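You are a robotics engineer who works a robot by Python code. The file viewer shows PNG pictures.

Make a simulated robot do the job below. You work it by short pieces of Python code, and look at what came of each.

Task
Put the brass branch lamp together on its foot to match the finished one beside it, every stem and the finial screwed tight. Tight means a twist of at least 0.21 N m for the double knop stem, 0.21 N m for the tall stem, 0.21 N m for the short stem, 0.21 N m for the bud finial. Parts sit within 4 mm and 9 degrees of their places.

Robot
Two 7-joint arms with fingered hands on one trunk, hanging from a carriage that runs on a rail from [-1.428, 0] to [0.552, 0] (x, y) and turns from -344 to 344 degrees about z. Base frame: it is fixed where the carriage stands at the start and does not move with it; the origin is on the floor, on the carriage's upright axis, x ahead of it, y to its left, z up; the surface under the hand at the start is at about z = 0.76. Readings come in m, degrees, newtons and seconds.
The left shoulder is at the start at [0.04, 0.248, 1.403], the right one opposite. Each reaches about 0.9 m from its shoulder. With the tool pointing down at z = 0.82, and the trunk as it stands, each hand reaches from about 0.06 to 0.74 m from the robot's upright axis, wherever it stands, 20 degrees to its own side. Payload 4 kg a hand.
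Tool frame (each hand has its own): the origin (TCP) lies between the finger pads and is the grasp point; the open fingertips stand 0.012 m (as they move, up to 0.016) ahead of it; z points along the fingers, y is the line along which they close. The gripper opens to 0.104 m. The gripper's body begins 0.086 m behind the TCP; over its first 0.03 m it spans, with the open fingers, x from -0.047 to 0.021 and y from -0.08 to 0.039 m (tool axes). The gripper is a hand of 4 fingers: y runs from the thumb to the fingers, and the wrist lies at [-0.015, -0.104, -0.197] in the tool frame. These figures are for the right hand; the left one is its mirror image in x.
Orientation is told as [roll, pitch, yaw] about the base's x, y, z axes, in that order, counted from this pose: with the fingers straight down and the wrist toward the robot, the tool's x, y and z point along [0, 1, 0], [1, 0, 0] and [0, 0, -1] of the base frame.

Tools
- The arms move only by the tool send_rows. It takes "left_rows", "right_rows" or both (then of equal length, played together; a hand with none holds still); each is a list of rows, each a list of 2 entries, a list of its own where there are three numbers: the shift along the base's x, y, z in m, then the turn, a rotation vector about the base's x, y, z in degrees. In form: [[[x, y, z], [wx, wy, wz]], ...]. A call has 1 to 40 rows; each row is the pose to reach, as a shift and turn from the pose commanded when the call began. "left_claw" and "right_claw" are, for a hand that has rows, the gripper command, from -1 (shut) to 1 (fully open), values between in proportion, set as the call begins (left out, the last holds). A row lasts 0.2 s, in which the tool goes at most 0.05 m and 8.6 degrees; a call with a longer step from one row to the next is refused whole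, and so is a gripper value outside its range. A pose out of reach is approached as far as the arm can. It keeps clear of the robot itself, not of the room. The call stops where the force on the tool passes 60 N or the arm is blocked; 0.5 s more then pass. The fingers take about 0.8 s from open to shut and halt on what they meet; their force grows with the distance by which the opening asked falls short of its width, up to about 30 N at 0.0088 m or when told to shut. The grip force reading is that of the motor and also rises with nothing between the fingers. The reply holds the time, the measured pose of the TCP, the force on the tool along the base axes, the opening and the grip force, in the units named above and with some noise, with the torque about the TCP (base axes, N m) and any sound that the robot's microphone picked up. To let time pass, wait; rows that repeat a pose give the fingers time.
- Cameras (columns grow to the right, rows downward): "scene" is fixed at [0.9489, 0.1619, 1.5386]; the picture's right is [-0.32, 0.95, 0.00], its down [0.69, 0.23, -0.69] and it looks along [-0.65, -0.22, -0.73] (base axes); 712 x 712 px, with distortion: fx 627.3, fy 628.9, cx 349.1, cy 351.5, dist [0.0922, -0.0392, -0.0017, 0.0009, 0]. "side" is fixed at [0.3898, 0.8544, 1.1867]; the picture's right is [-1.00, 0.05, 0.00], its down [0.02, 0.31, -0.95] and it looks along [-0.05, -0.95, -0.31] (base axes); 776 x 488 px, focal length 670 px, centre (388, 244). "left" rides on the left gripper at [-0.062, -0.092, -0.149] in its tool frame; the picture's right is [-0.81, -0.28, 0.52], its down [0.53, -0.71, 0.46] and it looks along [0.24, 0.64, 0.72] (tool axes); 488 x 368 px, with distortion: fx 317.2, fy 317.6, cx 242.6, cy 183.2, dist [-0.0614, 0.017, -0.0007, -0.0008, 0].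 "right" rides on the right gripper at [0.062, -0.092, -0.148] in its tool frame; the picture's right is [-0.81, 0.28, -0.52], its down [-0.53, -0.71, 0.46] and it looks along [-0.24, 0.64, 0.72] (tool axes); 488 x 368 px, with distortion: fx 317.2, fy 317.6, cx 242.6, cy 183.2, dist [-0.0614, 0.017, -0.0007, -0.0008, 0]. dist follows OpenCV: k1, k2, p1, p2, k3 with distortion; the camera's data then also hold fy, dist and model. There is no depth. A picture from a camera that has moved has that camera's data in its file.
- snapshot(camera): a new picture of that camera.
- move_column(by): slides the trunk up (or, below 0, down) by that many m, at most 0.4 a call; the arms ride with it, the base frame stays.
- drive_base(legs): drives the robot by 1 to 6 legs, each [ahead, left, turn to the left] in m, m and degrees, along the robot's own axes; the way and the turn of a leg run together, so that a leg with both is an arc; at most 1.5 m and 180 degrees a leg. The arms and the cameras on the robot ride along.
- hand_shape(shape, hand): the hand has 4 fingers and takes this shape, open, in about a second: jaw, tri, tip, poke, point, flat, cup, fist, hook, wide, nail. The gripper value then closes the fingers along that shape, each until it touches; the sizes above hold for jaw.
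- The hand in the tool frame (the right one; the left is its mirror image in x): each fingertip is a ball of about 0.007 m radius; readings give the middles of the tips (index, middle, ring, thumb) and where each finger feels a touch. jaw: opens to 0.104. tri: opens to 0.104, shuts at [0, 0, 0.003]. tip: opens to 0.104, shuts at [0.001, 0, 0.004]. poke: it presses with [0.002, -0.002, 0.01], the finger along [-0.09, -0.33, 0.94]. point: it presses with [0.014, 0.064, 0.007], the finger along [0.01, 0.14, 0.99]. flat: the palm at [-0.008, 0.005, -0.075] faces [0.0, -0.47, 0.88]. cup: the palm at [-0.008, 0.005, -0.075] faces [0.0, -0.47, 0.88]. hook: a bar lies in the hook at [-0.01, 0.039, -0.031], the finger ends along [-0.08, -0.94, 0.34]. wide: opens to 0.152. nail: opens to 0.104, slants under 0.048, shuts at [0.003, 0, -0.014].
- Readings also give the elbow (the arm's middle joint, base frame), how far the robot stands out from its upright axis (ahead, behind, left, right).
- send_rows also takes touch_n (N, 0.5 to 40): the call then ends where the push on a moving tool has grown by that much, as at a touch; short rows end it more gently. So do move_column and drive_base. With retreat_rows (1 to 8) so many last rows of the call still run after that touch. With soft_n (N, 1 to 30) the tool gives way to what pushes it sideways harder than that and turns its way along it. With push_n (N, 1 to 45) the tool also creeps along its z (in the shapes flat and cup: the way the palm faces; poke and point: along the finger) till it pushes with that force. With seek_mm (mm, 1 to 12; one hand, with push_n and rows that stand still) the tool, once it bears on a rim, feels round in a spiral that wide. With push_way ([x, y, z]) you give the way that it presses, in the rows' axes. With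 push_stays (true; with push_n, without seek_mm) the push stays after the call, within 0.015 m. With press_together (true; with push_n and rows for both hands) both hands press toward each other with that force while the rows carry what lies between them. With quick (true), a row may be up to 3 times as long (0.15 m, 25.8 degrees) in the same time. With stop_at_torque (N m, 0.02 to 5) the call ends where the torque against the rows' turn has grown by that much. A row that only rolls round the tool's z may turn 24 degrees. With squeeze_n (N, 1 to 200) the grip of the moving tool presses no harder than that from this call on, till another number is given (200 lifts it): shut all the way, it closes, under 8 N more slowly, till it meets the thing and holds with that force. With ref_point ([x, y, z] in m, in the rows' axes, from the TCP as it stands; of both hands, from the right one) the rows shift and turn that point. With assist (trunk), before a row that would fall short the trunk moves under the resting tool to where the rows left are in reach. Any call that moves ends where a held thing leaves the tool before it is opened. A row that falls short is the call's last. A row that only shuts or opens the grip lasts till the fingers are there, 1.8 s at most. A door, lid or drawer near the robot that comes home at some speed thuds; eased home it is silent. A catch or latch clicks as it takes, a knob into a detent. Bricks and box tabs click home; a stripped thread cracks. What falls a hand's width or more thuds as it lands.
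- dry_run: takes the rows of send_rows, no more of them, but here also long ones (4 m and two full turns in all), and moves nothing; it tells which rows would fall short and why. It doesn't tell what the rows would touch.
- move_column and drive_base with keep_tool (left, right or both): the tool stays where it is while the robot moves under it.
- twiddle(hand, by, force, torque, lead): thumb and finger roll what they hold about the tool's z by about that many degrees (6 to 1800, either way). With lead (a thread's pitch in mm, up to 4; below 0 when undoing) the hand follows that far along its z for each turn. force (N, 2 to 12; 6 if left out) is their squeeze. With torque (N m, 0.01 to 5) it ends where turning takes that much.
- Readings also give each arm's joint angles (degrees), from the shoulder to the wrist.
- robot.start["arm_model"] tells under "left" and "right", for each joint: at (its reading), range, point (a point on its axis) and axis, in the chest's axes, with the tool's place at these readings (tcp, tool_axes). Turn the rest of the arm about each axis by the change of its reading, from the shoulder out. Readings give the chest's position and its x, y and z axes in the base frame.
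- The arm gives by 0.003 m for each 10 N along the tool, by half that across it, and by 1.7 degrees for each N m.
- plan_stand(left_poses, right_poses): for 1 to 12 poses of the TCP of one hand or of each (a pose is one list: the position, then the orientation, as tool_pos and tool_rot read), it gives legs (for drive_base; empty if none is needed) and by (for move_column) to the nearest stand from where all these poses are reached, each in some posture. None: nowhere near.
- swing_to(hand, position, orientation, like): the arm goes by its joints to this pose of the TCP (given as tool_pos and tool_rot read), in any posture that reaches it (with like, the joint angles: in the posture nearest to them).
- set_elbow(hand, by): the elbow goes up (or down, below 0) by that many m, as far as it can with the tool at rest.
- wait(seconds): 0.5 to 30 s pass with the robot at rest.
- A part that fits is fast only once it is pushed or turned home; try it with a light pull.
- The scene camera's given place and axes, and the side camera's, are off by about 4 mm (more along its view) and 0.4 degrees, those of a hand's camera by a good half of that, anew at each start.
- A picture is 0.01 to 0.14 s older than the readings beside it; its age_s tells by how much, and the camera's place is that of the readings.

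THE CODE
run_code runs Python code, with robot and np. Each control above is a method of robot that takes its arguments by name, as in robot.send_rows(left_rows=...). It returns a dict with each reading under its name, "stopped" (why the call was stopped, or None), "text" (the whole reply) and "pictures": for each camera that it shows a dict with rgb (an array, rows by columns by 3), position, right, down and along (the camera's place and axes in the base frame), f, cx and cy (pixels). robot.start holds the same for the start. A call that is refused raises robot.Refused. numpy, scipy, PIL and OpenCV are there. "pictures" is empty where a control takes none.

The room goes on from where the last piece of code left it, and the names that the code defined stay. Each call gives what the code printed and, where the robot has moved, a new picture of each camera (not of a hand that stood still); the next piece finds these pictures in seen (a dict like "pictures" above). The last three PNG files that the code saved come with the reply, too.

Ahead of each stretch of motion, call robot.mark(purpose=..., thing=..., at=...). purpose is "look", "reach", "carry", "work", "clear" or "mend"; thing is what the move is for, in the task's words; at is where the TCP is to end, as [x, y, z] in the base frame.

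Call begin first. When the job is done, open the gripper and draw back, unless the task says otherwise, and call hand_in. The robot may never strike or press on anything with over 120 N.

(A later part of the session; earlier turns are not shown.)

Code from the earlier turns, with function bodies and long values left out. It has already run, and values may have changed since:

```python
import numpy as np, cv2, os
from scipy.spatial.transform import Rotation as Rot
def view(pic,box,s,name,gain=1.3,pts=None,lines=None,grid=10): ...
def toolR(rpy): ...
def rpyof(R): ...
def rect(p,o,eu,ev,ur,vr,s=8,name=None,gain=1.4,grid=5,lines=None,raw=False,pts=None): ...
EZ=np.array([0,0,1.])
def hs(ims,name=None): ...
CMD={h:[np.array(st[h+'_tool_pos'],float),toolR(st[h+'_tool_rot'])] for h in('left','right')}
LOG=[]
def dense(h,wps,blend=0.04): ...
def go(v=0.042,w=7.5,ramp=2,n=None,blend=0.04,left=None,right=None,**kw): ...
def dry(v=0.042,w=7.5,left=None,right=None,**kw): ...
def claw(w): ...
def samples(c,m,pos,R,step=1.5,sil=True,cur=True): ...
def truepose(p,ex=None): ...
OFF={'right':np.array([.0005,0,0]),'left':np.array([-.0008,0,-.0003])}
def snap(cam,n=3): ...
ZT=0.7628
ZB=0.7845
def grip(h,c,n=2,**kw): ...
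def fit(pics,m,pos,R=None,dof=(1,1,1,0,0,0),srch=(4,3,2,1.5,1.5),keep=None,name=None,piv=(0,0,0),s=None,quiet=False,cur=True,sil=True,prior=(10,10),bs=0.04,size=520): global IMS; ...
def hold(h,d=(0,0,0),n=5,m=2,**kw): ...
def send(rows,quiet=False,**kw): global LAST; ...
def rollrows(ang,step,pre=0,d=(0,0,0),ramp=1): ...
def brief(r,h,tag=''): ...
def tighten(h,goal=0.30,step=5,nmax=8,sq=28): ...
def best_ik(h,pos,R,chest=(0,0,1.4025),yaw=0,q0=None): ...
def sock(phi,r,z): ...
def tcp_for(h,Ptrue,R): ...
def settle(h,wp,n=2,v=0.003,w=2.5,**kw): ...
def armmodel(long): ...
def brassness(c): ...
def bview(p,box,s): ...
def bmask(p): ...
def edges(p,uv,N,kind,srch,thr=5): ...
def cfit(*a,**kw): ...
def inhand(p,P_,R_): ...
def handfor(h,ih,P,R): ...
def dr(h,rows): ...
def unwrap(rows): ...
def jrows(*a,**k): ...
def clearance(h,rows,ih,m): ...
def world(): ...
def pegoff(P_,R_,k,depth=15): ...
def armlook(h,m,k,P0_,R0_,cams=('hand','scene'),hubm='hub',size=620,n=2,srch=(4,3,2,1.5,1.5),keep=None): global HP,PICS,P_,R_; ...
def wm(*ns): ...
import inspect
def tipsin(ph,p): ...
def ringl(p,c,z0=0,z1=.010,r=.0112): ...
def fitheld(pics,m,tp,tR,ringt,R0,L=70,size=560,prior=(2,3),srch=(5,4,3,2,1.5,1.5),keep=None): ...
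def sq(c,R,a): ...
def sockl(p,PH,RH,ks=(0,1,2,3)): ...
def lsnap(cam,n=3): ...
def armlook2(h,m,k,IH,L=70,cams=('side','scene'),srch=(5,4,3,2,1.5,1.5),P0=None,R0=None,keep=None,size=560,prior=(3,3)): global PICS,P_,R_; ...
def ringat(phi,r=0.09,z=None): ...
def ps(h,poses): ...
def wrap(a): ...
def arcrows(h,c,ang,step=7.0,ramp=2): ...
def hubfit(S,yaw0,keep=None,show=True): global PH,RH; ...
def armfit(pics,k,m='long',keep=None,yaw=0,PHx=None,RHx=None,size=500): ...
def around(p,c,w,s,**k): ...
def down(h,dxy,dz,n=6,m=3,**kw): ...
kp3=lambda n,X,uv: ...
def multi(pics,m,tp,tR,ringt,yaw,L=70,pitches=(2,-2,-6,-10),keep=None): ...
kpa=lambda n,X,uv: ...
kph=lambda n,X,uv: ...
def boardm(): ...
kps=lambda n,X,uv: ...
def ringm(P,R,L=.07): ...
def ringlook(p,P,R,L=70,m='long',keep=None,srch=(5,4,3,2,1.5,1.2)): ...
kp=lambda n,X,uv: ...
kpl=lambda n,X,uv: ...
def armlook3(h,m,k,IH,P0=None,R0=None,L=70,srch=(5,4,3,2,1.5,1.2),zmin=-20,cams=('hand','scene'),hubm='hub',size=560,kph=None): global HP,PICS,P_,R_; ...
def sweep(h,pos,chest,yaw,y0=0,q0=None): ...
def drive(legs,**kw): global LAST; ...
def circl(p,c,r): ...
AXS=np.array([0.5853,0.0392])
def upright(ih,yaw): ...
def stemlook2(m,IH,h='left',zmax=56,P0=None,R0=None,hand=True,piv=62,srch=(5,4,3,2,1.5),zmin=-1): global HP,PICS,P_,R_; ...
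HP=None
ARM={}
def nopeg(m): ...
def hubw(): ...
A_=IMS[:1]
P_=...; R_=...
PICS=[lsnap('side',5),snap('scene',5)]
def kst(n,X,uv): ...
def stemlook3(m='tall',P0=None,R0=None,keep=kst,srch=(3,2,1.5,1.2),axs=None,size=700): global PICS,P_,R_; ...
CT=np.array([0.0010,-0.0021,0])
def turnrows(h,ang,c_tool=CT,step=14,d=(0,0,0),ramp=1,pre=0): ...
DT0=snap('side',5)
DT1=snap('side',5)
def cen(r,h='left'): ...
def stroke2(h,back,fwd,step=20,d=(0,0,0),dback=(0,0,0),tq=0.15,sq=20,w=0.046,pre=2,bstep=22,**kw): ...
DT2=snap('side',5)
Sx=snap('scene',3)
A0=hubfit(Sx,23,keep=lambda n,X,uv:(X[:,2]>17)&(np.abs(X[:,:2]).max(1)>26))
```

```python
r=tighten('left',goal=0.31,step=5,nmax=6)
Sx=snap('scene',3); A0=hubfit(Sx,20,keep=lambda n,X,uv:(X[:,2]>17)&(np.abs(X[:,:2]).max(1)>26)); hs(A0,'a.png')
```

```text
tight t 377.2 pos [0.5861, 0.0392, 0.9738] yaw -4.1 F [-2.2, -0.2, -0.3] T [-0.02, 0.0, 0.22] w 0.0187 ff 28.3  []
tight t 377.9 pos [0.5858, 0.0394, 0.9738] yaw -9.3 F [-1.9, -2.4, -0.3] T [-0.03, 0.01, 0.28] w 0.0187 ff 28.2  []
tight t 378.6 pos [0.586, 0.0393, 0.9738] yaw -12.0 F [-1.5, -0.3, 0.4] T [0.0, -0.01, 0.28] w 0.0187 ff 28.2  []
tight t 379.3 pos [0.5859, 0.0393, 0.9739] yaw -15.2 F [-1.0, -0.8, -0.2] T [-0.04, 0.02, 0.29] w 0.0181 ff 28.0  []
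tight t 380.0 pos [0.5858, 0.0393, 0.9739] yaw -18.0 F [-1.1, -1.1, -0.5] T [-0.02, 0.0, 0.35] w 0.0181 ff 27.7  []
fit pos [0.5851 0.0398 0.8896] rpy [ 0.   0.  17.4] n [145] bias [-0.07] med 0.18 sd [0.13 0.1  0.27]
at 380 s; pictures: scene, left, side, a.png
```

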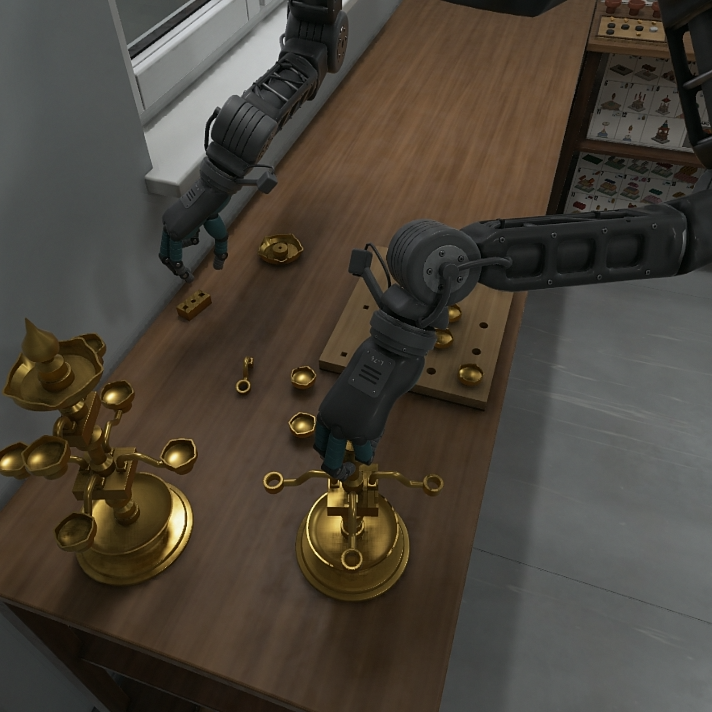

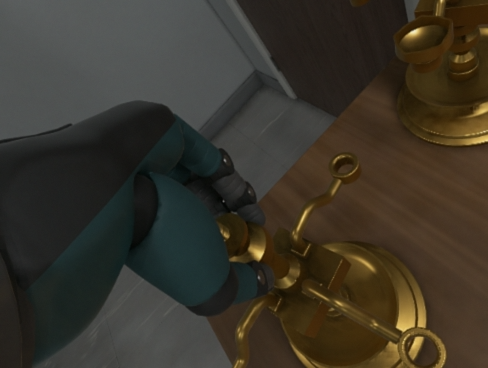

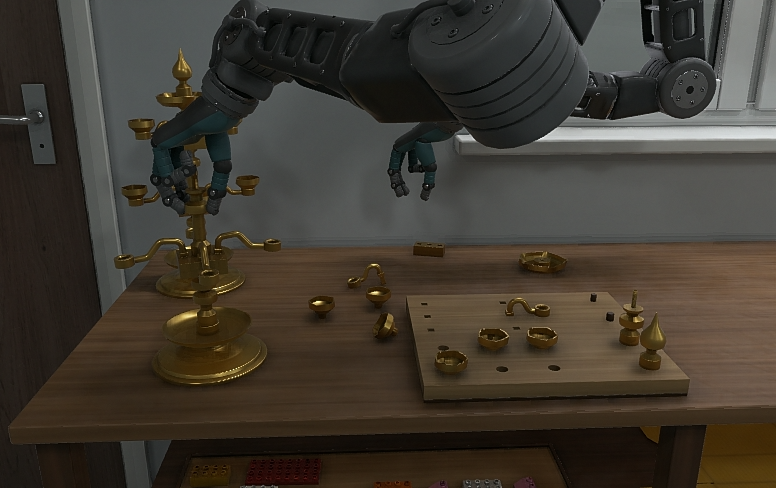

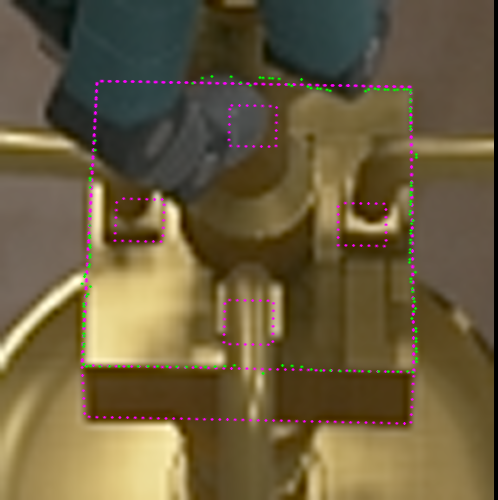

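```python
Sx=snap('scene',6); Dx=snap('side',6)
REF=np.array([0.656,-0.241])
ex,ey=np.array([0.,1,0]),np.array([-1.,0,0])
A=[rect(Sx,np.r_[REF,0.930],ex,ey,(-125,125),(-125,125),3.4,grid=25), rect(Sx,np.r_[REF,1.036],ex,ey,(-110,110),(-110,110),3.4,grid=25)]
hs(A,'a.png')
CUP={'c1':(0.357,-0.119,0.788),'c2':(0.444,-0.087,0.788),'c3':(0.149,0.070,0.801),'c4':(0.213,0.070,0.801),'c5':(0.278,0.131,0.801),'c6':(0.36,0.0,0.78)}
hs([rect(Sx,np.array(c),ex,ey,(-28,28),(-28,28),5,grid=10) for c in CUP.values()],'b.png')
view(Dx,(290,270,580,385),6,'c.png',grid=0)
```

```text
at 384 s; pictures: a.png, b.png, c.png
```

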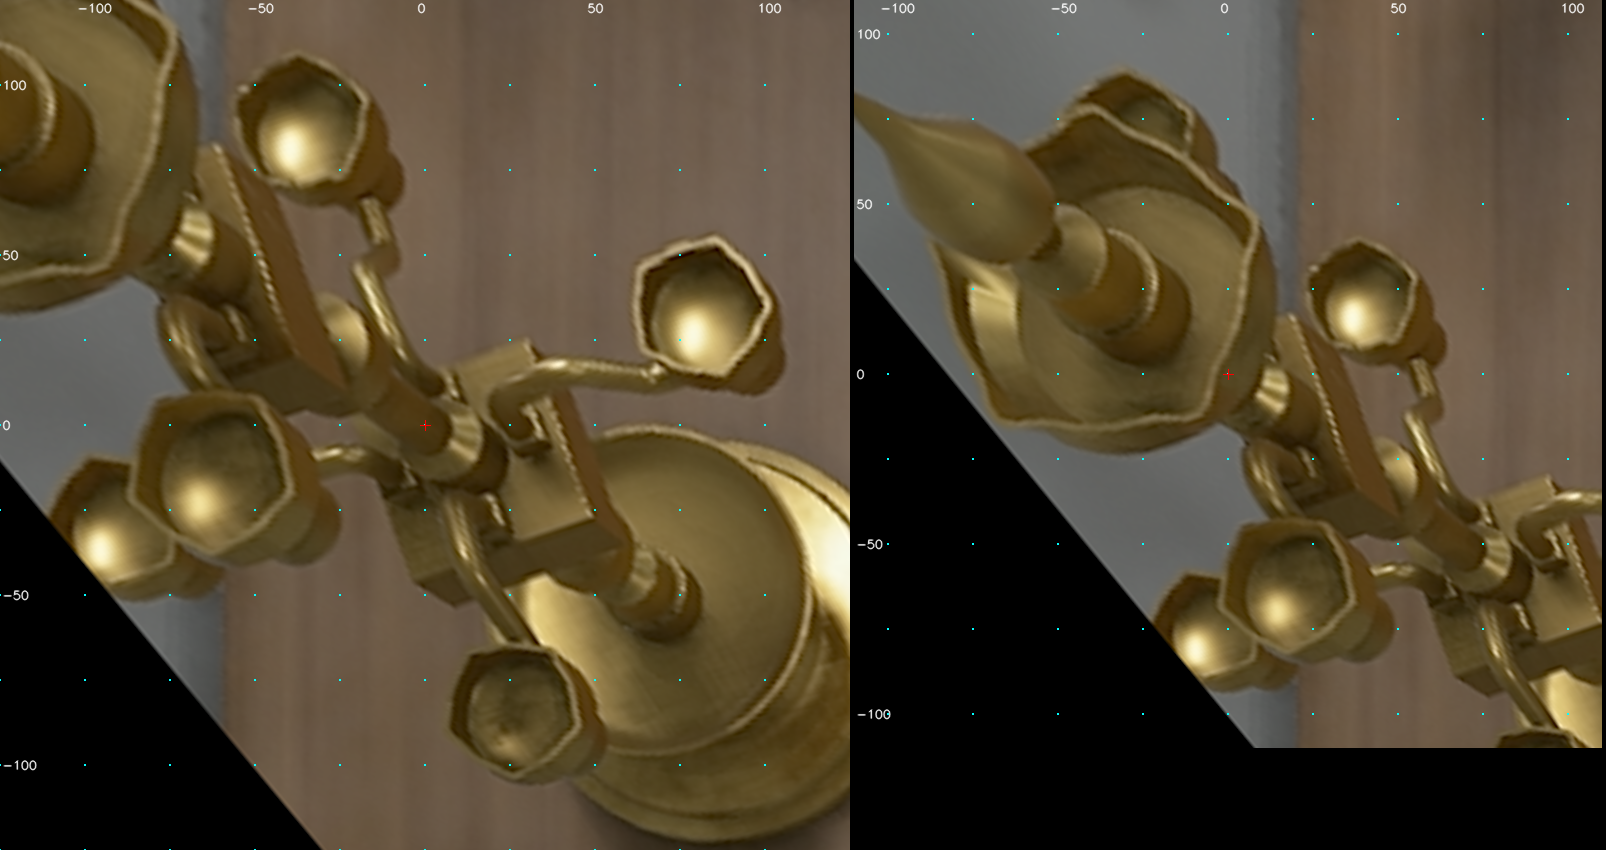

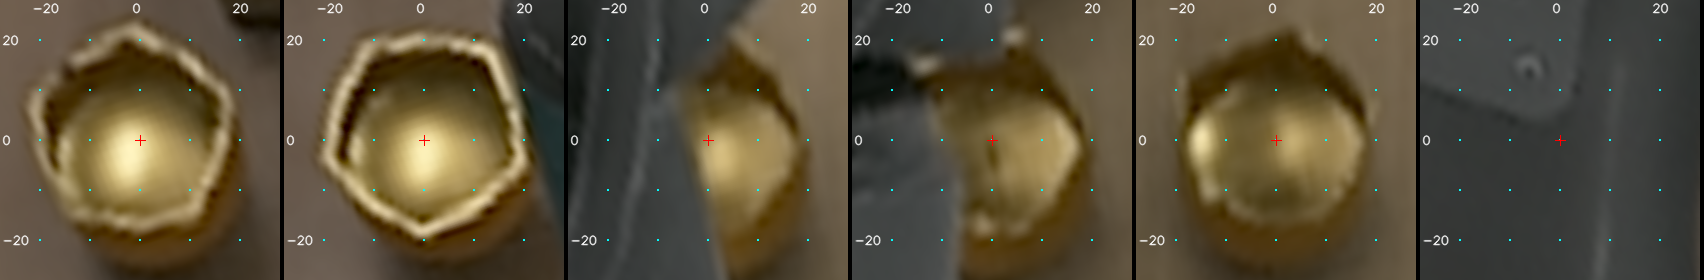

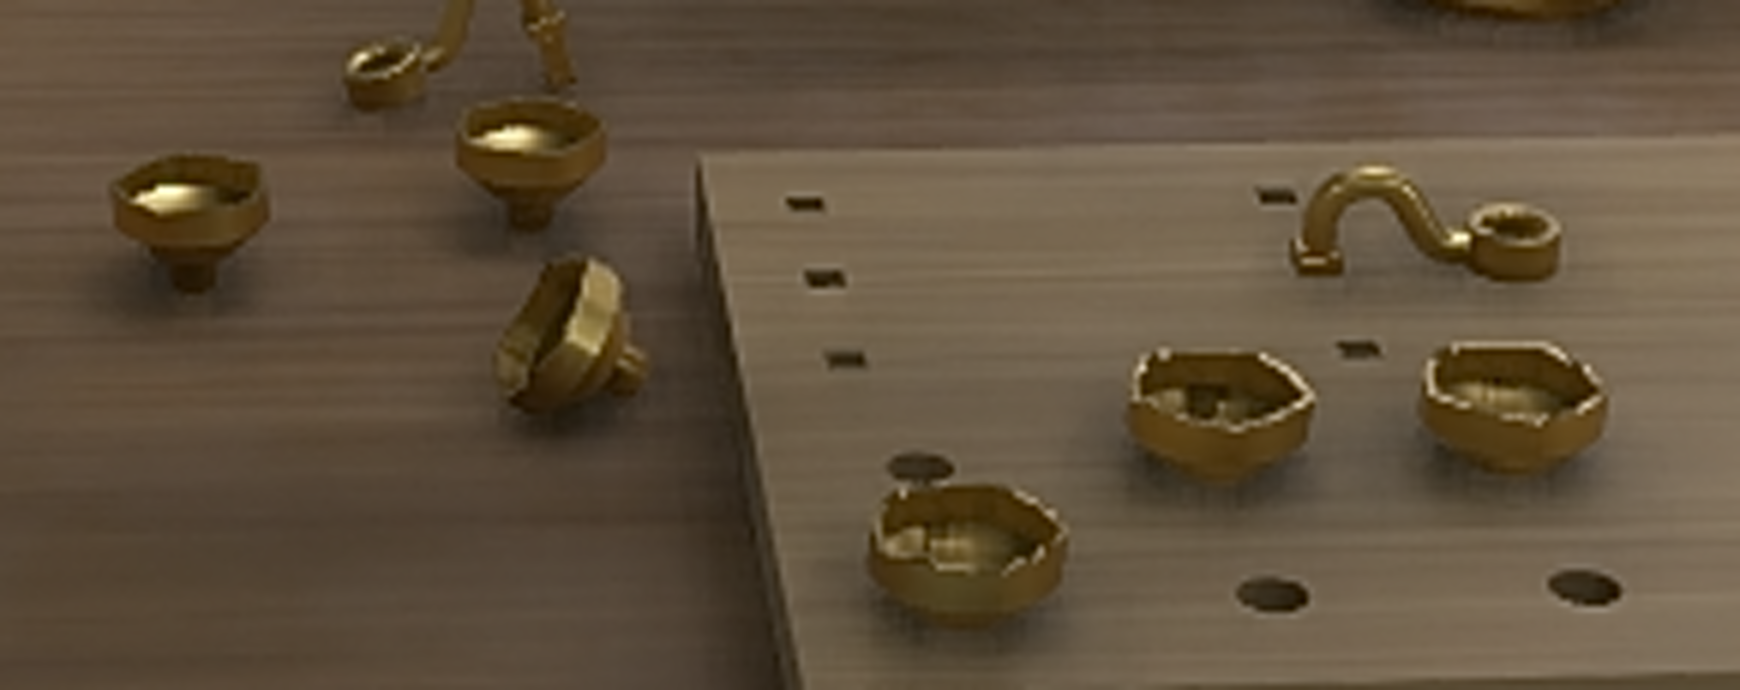

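```python
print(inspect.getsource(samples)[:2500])
CP={}
for n,z in(('c1',ZT+0.009),('c2',ZT+0.009),('c5',ZB)):
    P,R=fit([Dx,Sx],'cup',np.r_[CUP[n][:2],z],dof=(1,1,1,0,0,0),srch=(4,3,2,1.5),size=260,keep=lambda nm,X,uv:X[:,2]>(0 if n=='c5' else -10)); CP[n]=P
    A_=IMS if n=='c1' else A_+IMS
hs(A_,'a.png')
```

```text
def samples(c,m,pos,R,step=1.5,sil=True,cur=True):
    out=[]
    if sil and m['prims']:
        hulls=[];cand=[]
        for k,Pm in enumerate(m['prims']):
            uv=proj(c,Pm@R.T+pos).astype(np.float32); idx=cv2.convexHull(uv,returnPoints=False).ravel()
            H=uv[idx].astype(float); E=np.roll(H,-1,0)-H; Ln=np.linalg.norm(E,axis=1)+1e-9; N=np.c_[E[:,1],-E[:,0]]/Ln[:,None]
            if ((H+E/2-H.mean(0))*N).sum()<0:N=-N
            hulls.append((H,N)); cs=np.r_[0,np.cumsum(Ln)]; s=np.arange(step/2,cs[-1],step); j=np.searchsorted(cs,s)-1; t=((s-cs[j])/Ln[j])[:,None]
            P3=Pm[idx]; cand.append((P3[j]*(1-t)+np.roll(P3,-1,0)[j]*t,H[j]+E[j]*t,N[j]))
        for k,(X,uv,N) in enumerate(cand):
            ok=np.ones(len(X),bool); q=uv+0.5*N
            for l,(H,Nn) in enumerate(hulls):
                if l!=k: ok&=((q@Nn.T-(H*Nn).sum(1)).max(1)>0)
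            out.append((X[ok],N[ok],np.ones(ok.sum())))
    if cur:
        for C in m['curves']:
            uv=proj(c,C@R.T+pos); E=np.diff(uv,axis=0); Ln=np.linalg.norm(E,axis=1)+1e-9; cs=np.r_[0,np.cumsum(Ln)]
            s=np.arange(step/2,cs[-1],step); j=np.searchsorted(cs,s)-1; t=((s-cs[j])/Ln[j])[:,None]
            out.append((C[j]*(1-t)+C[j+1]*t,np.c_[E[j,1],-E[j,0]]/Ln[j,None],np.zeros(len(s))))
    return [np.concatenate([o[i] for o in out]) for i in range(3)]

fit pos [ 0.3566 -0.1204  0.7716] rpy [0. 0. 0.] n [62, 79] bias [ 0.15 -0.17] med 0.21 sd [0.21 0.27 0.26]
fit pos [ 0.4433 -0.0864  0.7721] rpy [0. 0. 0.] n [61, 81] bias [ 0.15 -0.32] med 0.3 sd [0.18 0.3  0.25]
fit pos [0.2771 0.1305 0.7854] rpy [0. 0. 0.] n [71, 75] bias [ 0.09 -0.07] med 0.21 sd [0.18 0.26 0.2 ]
at 384 s; pictures: a.png
```

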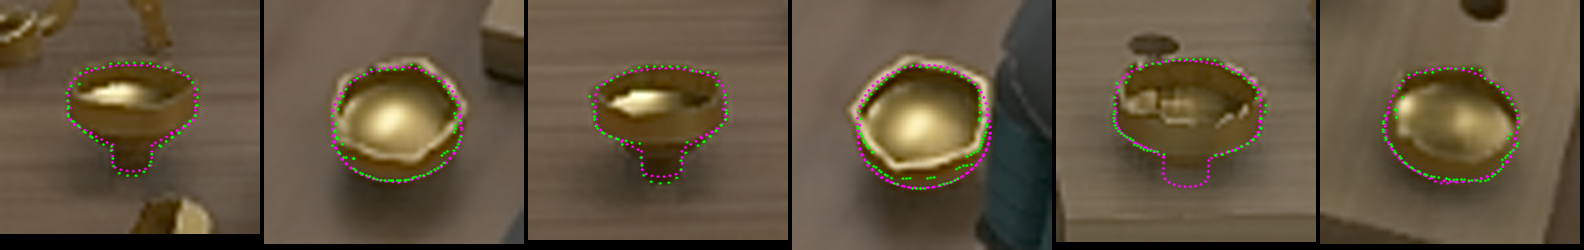

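```python
OFF['left']=np.array([-0.0055,0.0015,-0.002])
robot.mark(purpose='clear',thing='tall stem',at=list(map(float,CMD['left'][0]+[0,0,0.05])))
r=grip('left',claw(0.056),1)
def cupgrip(P,yaw,h='left',zc=0.0115):
    Rg=toolR((0,0,yaw)); return P+[0,0,zc]-Rg@[0,-0.0018,0.0033]-OFF[h],Rg
tgt,Rg=cupgrip(CP['c2'],-62)
p0=CMD['left'][0].copy()
path=[(p0+[0,0,0.06],None,0.025),((0.46,-0.075,1.01),(0,0,-50),0.06),(tgt+[-0.004,-0.003,0.10],Rg,0.05),(tgt+[0,0,0.02],Rg,0.01),(tgt,Rg)]
dry(left=path)
robot.mark(purpose='reach',thing='cup on the table',at=list(map(float,tgt)))
r=go(left=path)
def cuplook(P,h='left',R=None,dof=(1,1,1,0,0,0),zmin=-10,srch=(6,4,3,2,1.5),cams=('side','scene')):
    global HP,PICS
    HP=snap(h,2); PICS=[snap(c,3) for c in cams]
    tp,tR=truepose(HP)
    Ph,Rh=fit([HP],'cup',P,R,dof=dof,srch=srch,prior=(3,2),size=450,keep=lambda n,X,uv:X[:,2]>zmin,quiet=True)
    c=tR.T@(Ph+Rh@[0,0,.0115]-tp)*1000; print('band centre in tool',np.round(c,1))
    hs(IMS+[around(p,P+[0,0,.015],35,6.5,lines=tipsin(HP,p)) for p in PICS],'a.png'); return c,tp,tR
c,tp,tR=cuplook(CP['c2'])
```

```text
t 385.6 stopped: None
  left pos [0.5858, 0.0392, 0.974] rot [0.2, -0.9, -18.5] d(mm) [-7.3  2.2 -3.2] F [1.1, 0.1, -1.8] T [-0.02, 0.0, 0.03] w 0.057 ff 0.0
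    q [9.7, 43.9, -28.9, 110.1, 17.1, -65.9, 44.9] elbow [0.2873, 0.3766, 1.1675] tips [[-0.0092, 0.035, 0.0054], [0.0088, 0.0362, 0.0039], [0.0252, -0.0071, -0.0558], [-0.0002, -0.0361, 0.0031]]
  | left_mean force: [-0.2, -0.44, -0.05]
  | right_mean force: [0.13, -0.18, 0.09]
13 rows: every row is in reach
t 388.7 stopped: None
  left pos [0.4434, -0.0882, 0.7879] rot [0.5, 0.0, -61.9] d(mm) [-6.3  1.3 -1. ] F [-0.4, -0.5, -0.2] T [-0.01, -0.02, 0.01] w 0.0566 ff 0.2
    q [12.3, 30.4, -53.0, 86.5, 22.4, -34.9, 10.6] elbow [0.2693, 0.3075, 1.1218] tips [[-0.0092, 0.035, 0.0054], [0.0088, 0.0362, 0.0039], [0.0249, -0.0073, -0.055], [-0.0002, -0.0361, 0.0031]]
band centre in tool [-1.3 -3.9  1.2]
at 389 s; pictures: scene, left, side, a.png
```

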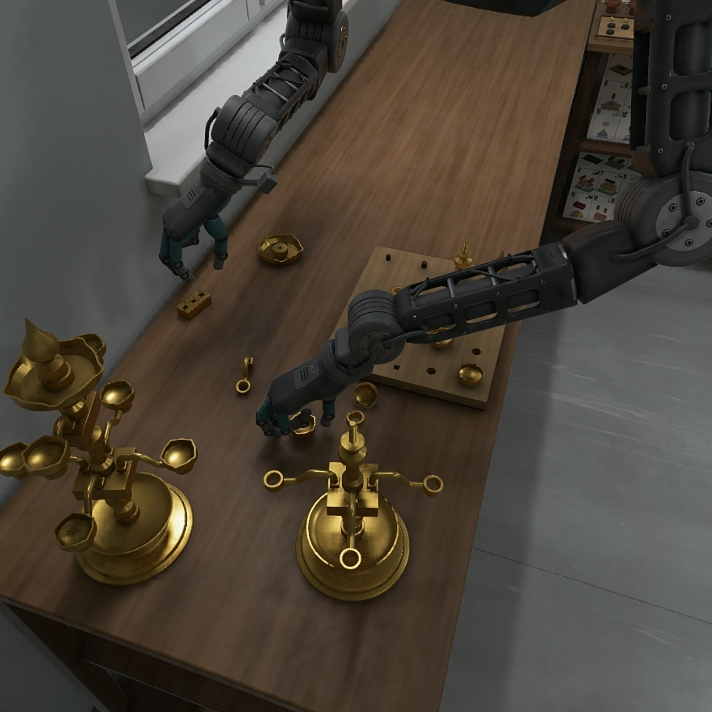

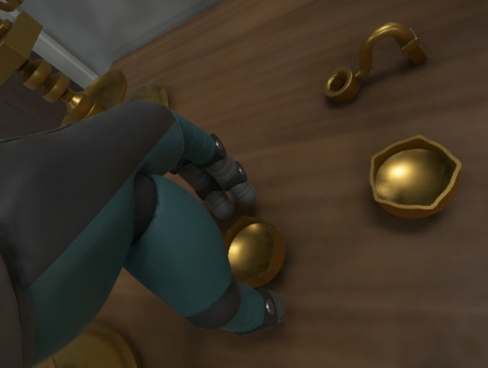

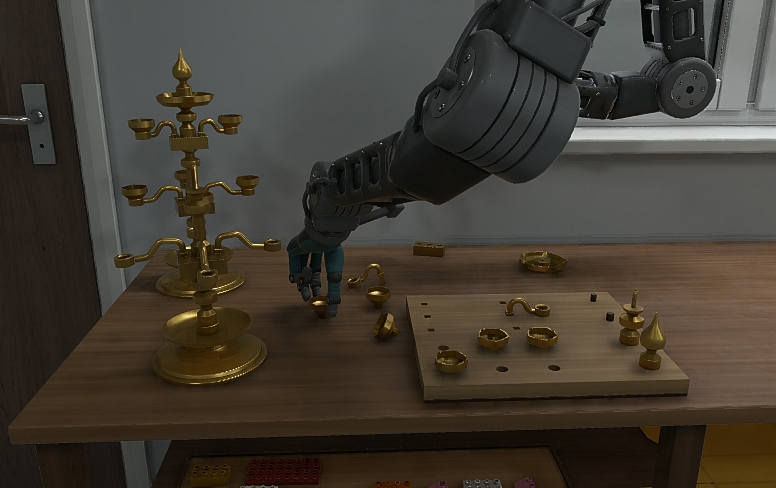

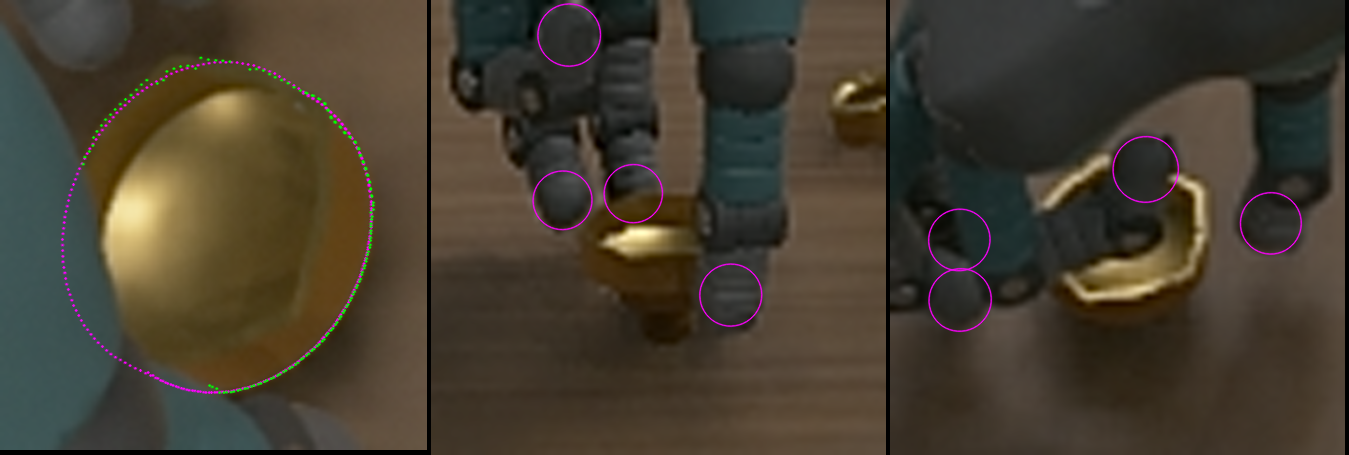

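```python
def takecup(h='left',d=(0,0,0),sq=11,lift=(2,4,7,9,7),purpose_at=None):
    r=hold(h,d,n=4,m=1,squeeze_n=sq,**{h+'_claw':-1})
    t=r.get(h+'_touch'); ok=t is not None and all(t[i] is not None and -0.001<t[i][2]<0.0075 for i in(0,1,3)) and r[h+'_finger_force']>6
    print('ok',ok)
    if ok:
        robot.mark(purpose='carry',thing='cup into the ring of an arm',at=purpose_at)
        rows=np.zeros((len(lift),6)); rows[:,2]=np.cumsum(lift)/1000
        r=send({h:rows})
    return ok
def heldcup(h='left',IH0=None,cams=('side','scene'),keep=None,srch=(5,4,3,2,1.5),prior=(2,3)):
    global HP,PICS,P_,R_
    HP=snap(h,2); PICS=[snap(c,3) for c in cams]+[HP]; tp,tR=truepose(HP)
    P0=tp+tR@[0,-0.0018,0.0033]-[0,0,.0115] if IH0 is None else tp+tR@IH0[0]; R0=np.eye(3) if IH0 is None else tR@IH0[1]
    P_,R_=fit(PICS,'cup',P0,R0,dof=(1,1,1,1,1,0),piv=(0,0,11.5),srch=srch,prior=prior,size=480,keep=keep,name='a.png')
    ih=inhand(HP,P_,R_); print('band centre',np.round((ih[0]+ih[1]@[0,0,.0115])*1000,1),'axis',np.round(ih[1][:,2],3)); return ih
ok=takecup(d=tR@[0,-0.6,0],purpose_at=[0.672,0.066,0.93])
IH=heldcup()
```

```text
t 391.2 stopped: None
  left pos [0.4427, -0.0876, 0.7869] rot [0.5, 0.0, -61.9] d(mm) [-6.7  1.3 -2. ] F [-0.4, 0.7, -0.8] T [0.0, 0.0, 0.0] w 0.0292 ff 11.3
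    q [12.2, 30.4, -52.9, 86.5, 22.4, -34.8, 10.7] elbow [0.2693, 0.3075, 1.1218] tips [[-0.0092, 0.0189, 0.0034], [0.0092, 0.0197, 0.004], [0.0254, -0.0065, -0.0636], [-0.0005, -0.0245, 0.003]]
  | left_mean force: [-0.19, -0.04, -0.24]
  | left_touch: [[-0.006, 0.0144, 0.0045], [0.0094, 0.0164, 0.0044], -, [0.0006, -0.0197, 0.0035]]
  | right_mean force: [0.23, 0.35, -0.08]
ok True
t 392.7 stopped: None
  left pos [0.4453, -0.0867, 0.8141] rot [0.3, 0.0, -62.5] d(mm) [-4.1  2.2 -3.8] F [-0.2, 0.7, -0.5] T [0.01, 0.0, 0.01] w 0.0291 ff 10.9
    q [12.4, 32.8, -52.2, 92.1, 23.4, -38.7, 11.1] elbow [0.2777, 0.3163, 1.1266] tips [[-0.0092, 0.0189, 0.0034], [0.0092, 0.0197, 0.004], [0.0241, -0.004, -0.0656], [-0.0005, -0.0245, 0.003]]
  | left_touch: [[-0.006, 0.0149, 0.0033], [0.0092, 0.0167, 0.0042], -, [0.0011, -0.0199, 0.0029]]
fit pos [ 0.4447 -0.0846  0.8031] rpy [ 2.8 -1.5 -0. ] n [30, 57, 111] bias [-0.13 -0.39 -0.12] med 0.26 sd [0.15 0.16 0.25 1.01 0.83]
band centre [ 1.5 -1.8  1.3] axis [-0.04   0.031 -0.999]
at 393 s; pictures: scene, left, side, a.png
```

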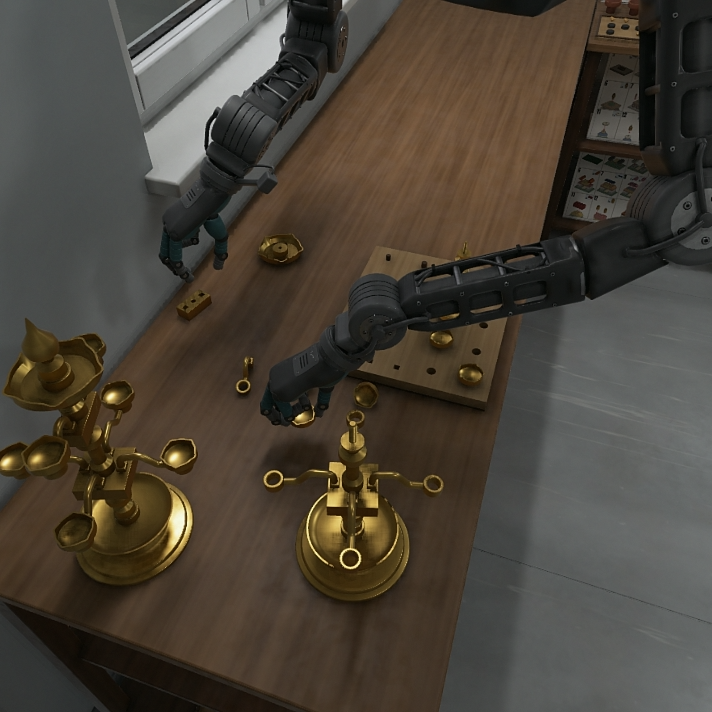

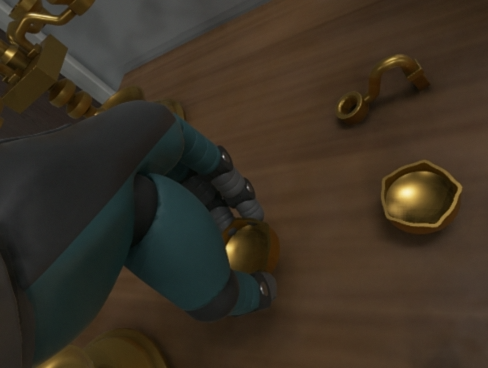

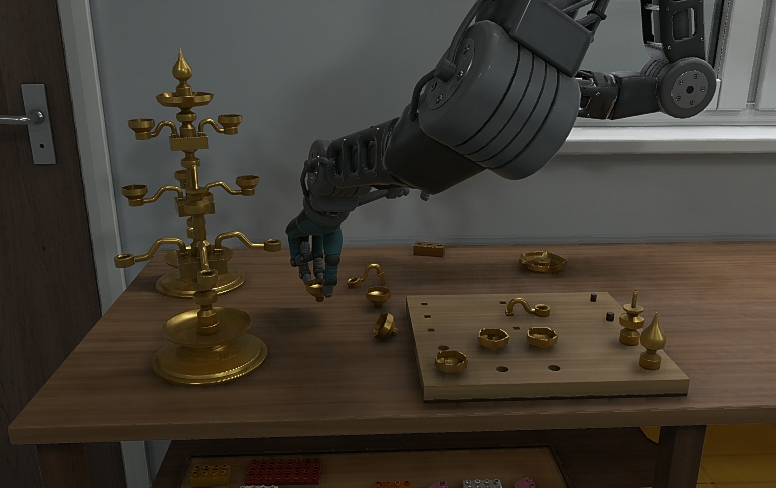

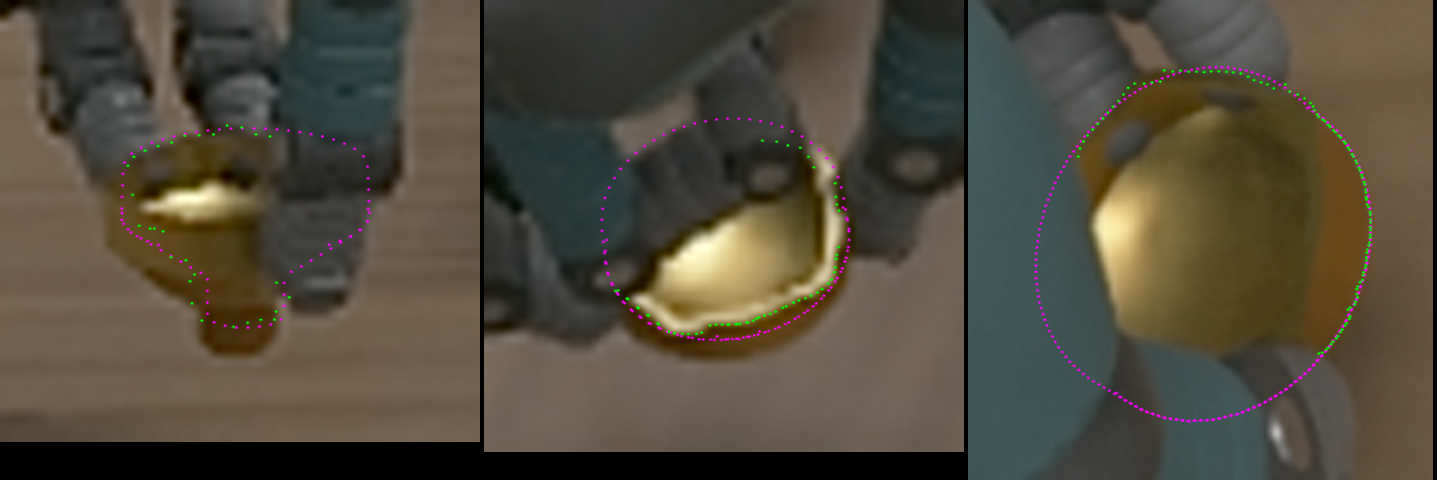

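```python
tp,tR=truepose(HP)
P0=tp+tR@[0.001,-0.0015,0.0033]-[0,0,.0115]+[0.0015,0,-0.002]
P_,R_=cfit(PICS[:2],'cup',P0,np.eye(3),dof=(1,1,1,1,1,0),piv=(0,0,11.5),srch=(4,3,2,1.5),prior=(3,1.5),size=480,keep=lambda n,X,uv:(X[:,2]<9),name='a.png')
print('band centre - TCP(assumed) in tool',np.round(tR.T@(P_+R_@[0,0,.0115]-tp)*1000,1))
A_=IMS; hs(A_+[around(PICS[0],P_+[0,0,.015],35,7,lines=tipsin(HP,PICS[0]))],'a.png')
```

```text
fit pos [ 0.4456 -0.085   0.7997] rpy [ 0.4 -0.3 -0. ] n [25, 51] bias [ 0.08 -0.63] med 0.15 sd [0.46 0.41 0.59 0.86 0.81]
band centre - TCP(assumed) in tool [ 2.6 -1.4  4.7]
at 393 s; pictures: a.png
```

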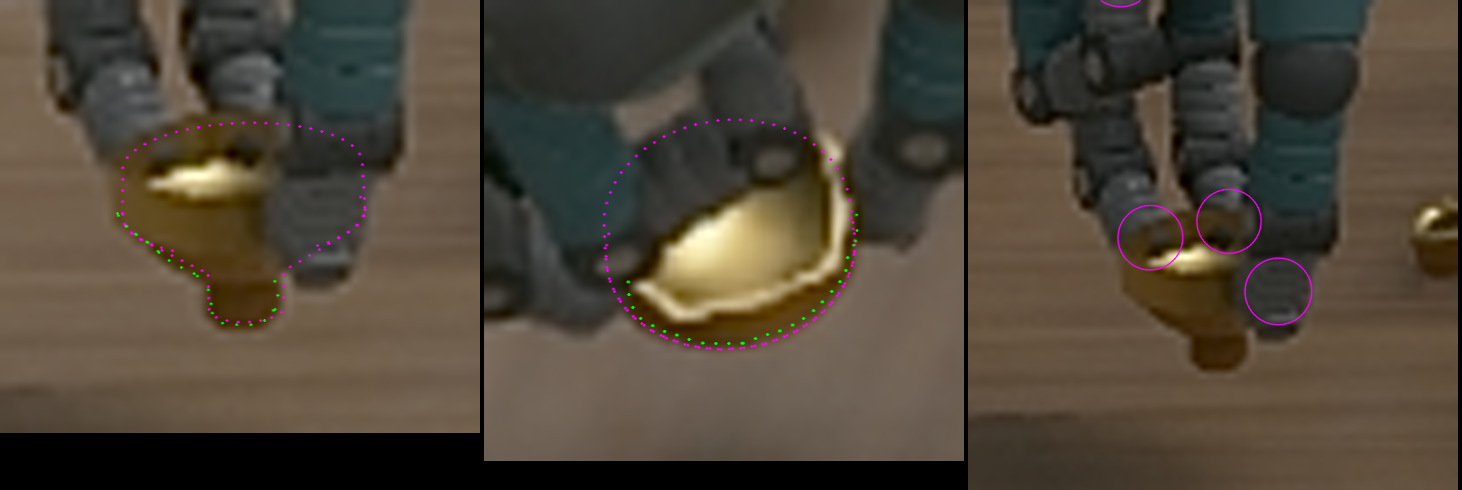

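```python
Sx=snap('scene',4); Dl=lsnap('side',4)
A0=hubfit(Sx,17.4,keep=lambda n,X,uv:(X[:,2]>17)&(np.abs(X[:,:2]).max(1)>26)); A1=[]
for k in (0,1,2,3): ARM[k]=armfit([Sx,Dl],k,keep=lambda n,X,uv:(X[:,0]>15)&((n=='scene')|(k!=3)),size=330); A1+=IMS[:1]
hs(A1,'b.png')
RING={k:ARM[k][0]+ARM[k][1]@[.07,0,.01] for k in ARM}
IH=(np.array([0.0015,-0.0015,0.004+0.0115]),toolR((0,0,0)).T)
def cuptarget(ring,yaw,IH,hover=0.005,h='left',tilt=None):
    Rg=upright(IH,yaw)
    if tilt is not None: Rg=tilt@Rg
    return ring+[0,0,0.009+hover]-Rg@IH[0]-OFF[h],Rg
def sag(k,g=0.7): return Rot.from_rotvec(np.cross(EZ,ARM[k][1][:,2])*g).as_matrix()
OFF['left']=np.array([-0.0055,0.0015,-0.003])
tgt,Rg=cuptarget(RING[0],-60.5,IH,hover=0.006,tilt=sag(0)); print(tgt,rpyof(Rg))
p0=CMD['left'][0].copy()
path=[(p0+[-0.002,-0.003,0.15],None,0.05),((0.56,-0.075,1.0),None,0.05),((0.68,-0.05,1.0),None,0.05),(tgt+[0.012,-0.005,0.035],Rg,0.03),(tgt+[0,0,0.012],Rg,0.008),(tgt,Rg)]
dry(left=path,v=0.036)
Dn=dense('left',path)[:,:3]+p0+OFF['left']
print('min dist TCP-axis',np.hypot(*(Dn[:,:2]-AXS).T).min(),'to ref cup',np.hypot(*(Dn[:,:2]-[0.621,-0.160]).T).min())
```

```text
fit pos [0.5852 0.0397 0.8896] rpy [ 0.   0.  16.8] n [193] bias [-0.05] med 0.13 sd [0.12 0.08 0.21]
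0 origin [ 0.4 -0.3 -0. ] rpy [2.3 2.  1.1] ring [0.6718 0.0664 0.9152]
1 origin [ 1.   0.2 -0. ] rpy [0.  2.6 0.2] ring [0.5584 0.127  0.9145]
2 origin [ 0.5  0.  -0.1] rpy [-2.1  1.8 -1.1] ring [0.4979 0.0144 0.9153]
3 origin [0.6 0.1 0. ] rpy [-0.7  0.6  0.6] ring [ 0.6122 -0.0468  0.9169]
[0.6772 0.0626 0.9486] [ -1.0476   1.8915 -60.5173]
17 rows: every row is in reach
min dist TCP-axis 0.08994285604288094 to ref cup 0.09827758902588975
at 393 s; pictures: scene, side, b.png
```

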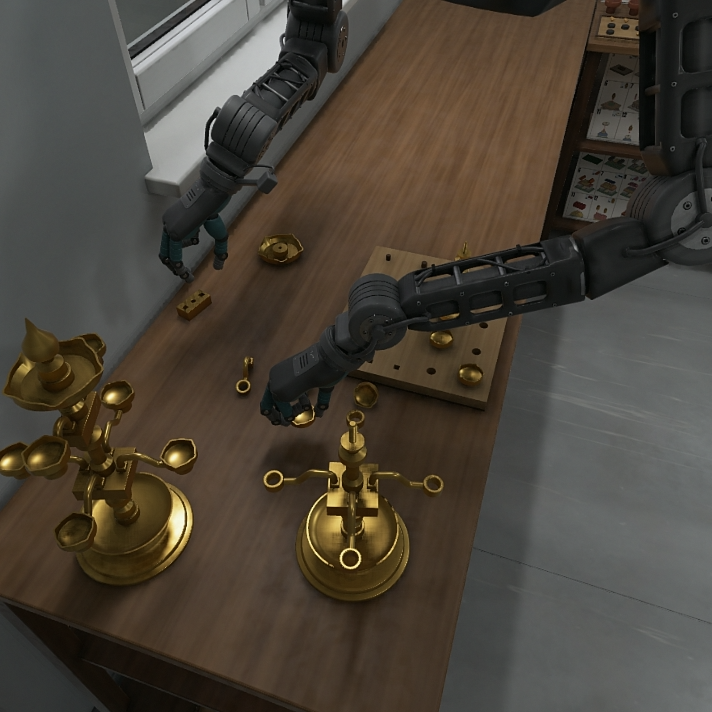

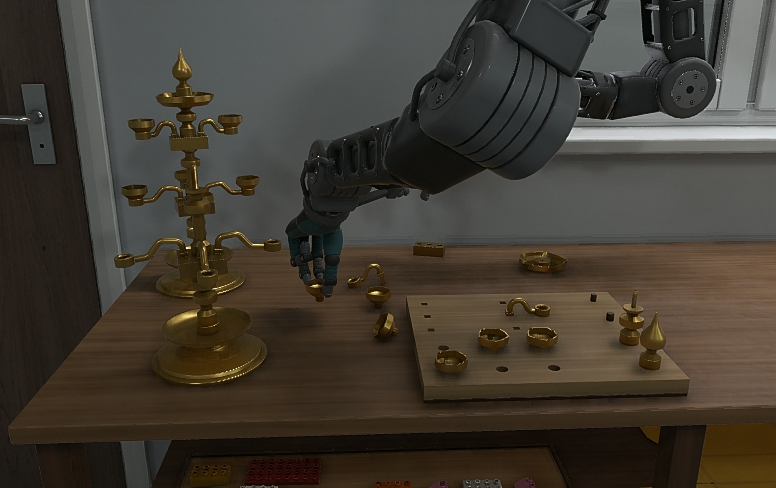

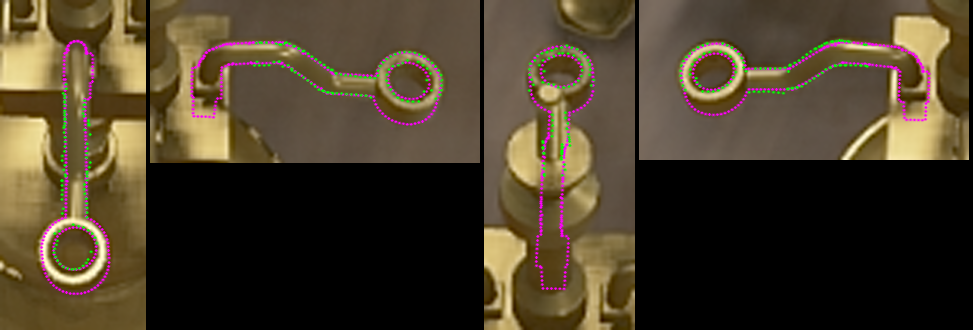

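```python
r=go(left=path,v=0.036)
def cupover(ring,IH,h='left',P0=None,R0=None,srch=(5,4,3,2,1.5),zmin=-10,cams=('side','scene'),zmax=9,prior=(3,1.5)):
    global P_,R_,PICS,HP
    PICS=[lsnap(c,4) for c in cams]; HP=snap(h,2); tp,tR=CMD[h][0]+OFF[h],CMD[h][1]
    if P0 is None: P0=tp+tR@IH[0]; R0=tR@IH[1]
    P_,R_=cfit(PICS,'cup',P0,R0,dof=(1,1,1,1,1,0),piv=(0,0,4),srch=srch,prior=prior,size=420,keep=lambda n,X,uv:(X[:,2]<zmax)&(X[:,2]>zmin),quiet=True)
    tip=P_+R_@[0,0,-.009]; print('peg tip - ring top mm',np.round((tip-ring)*1000,2),'lean',np.round(np.degrees(R_[:2,2]),1))
    hs(IMS+[around(PICS[0],ring+[0,0,.01],22,10,gain=1.6,lines=circl(PICS[0],ring,.0072)),around(HP,ring,60,3.6,gain=1.6)],'a.png'); return tip
tip=cupover(RING[0],IH)
```

```text
t 396.5 stopped: None
  left pos [0.6697, 0.0648, 0.9458] rot [-0.7, 1.6, -60.6] d(mm) [-7.5  2.2 -2.8] F [-0.7, 0.1, -1.2] T [-0.01, 0.02, -0.03] w 0.0284 ff 11.3
    q [29.0, 47.5, -38.1, 78.3, 71.1, -50.0, -28.0] elbow [0.355, 0.3604, 1.2091] tips [[-0.0089, 0.0179, 0.0044], [0.0088, 0.0212, 0.0042], [0.0241, -0.004, -0.0656], [0.0014, -0.0252, 0.0032]]
  | left_touch: [[-0.0066, 0.0149, 0.0041], [0.0084, 0.0178, 0.0038], -, [0.0005, -0.0206, 0.0036]]
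peg tip - ring top mm [-1.55  1.79  4.58] lean [ 2.5 -0.8]
at 397 s; pictures: scene, left, side, a.png
```

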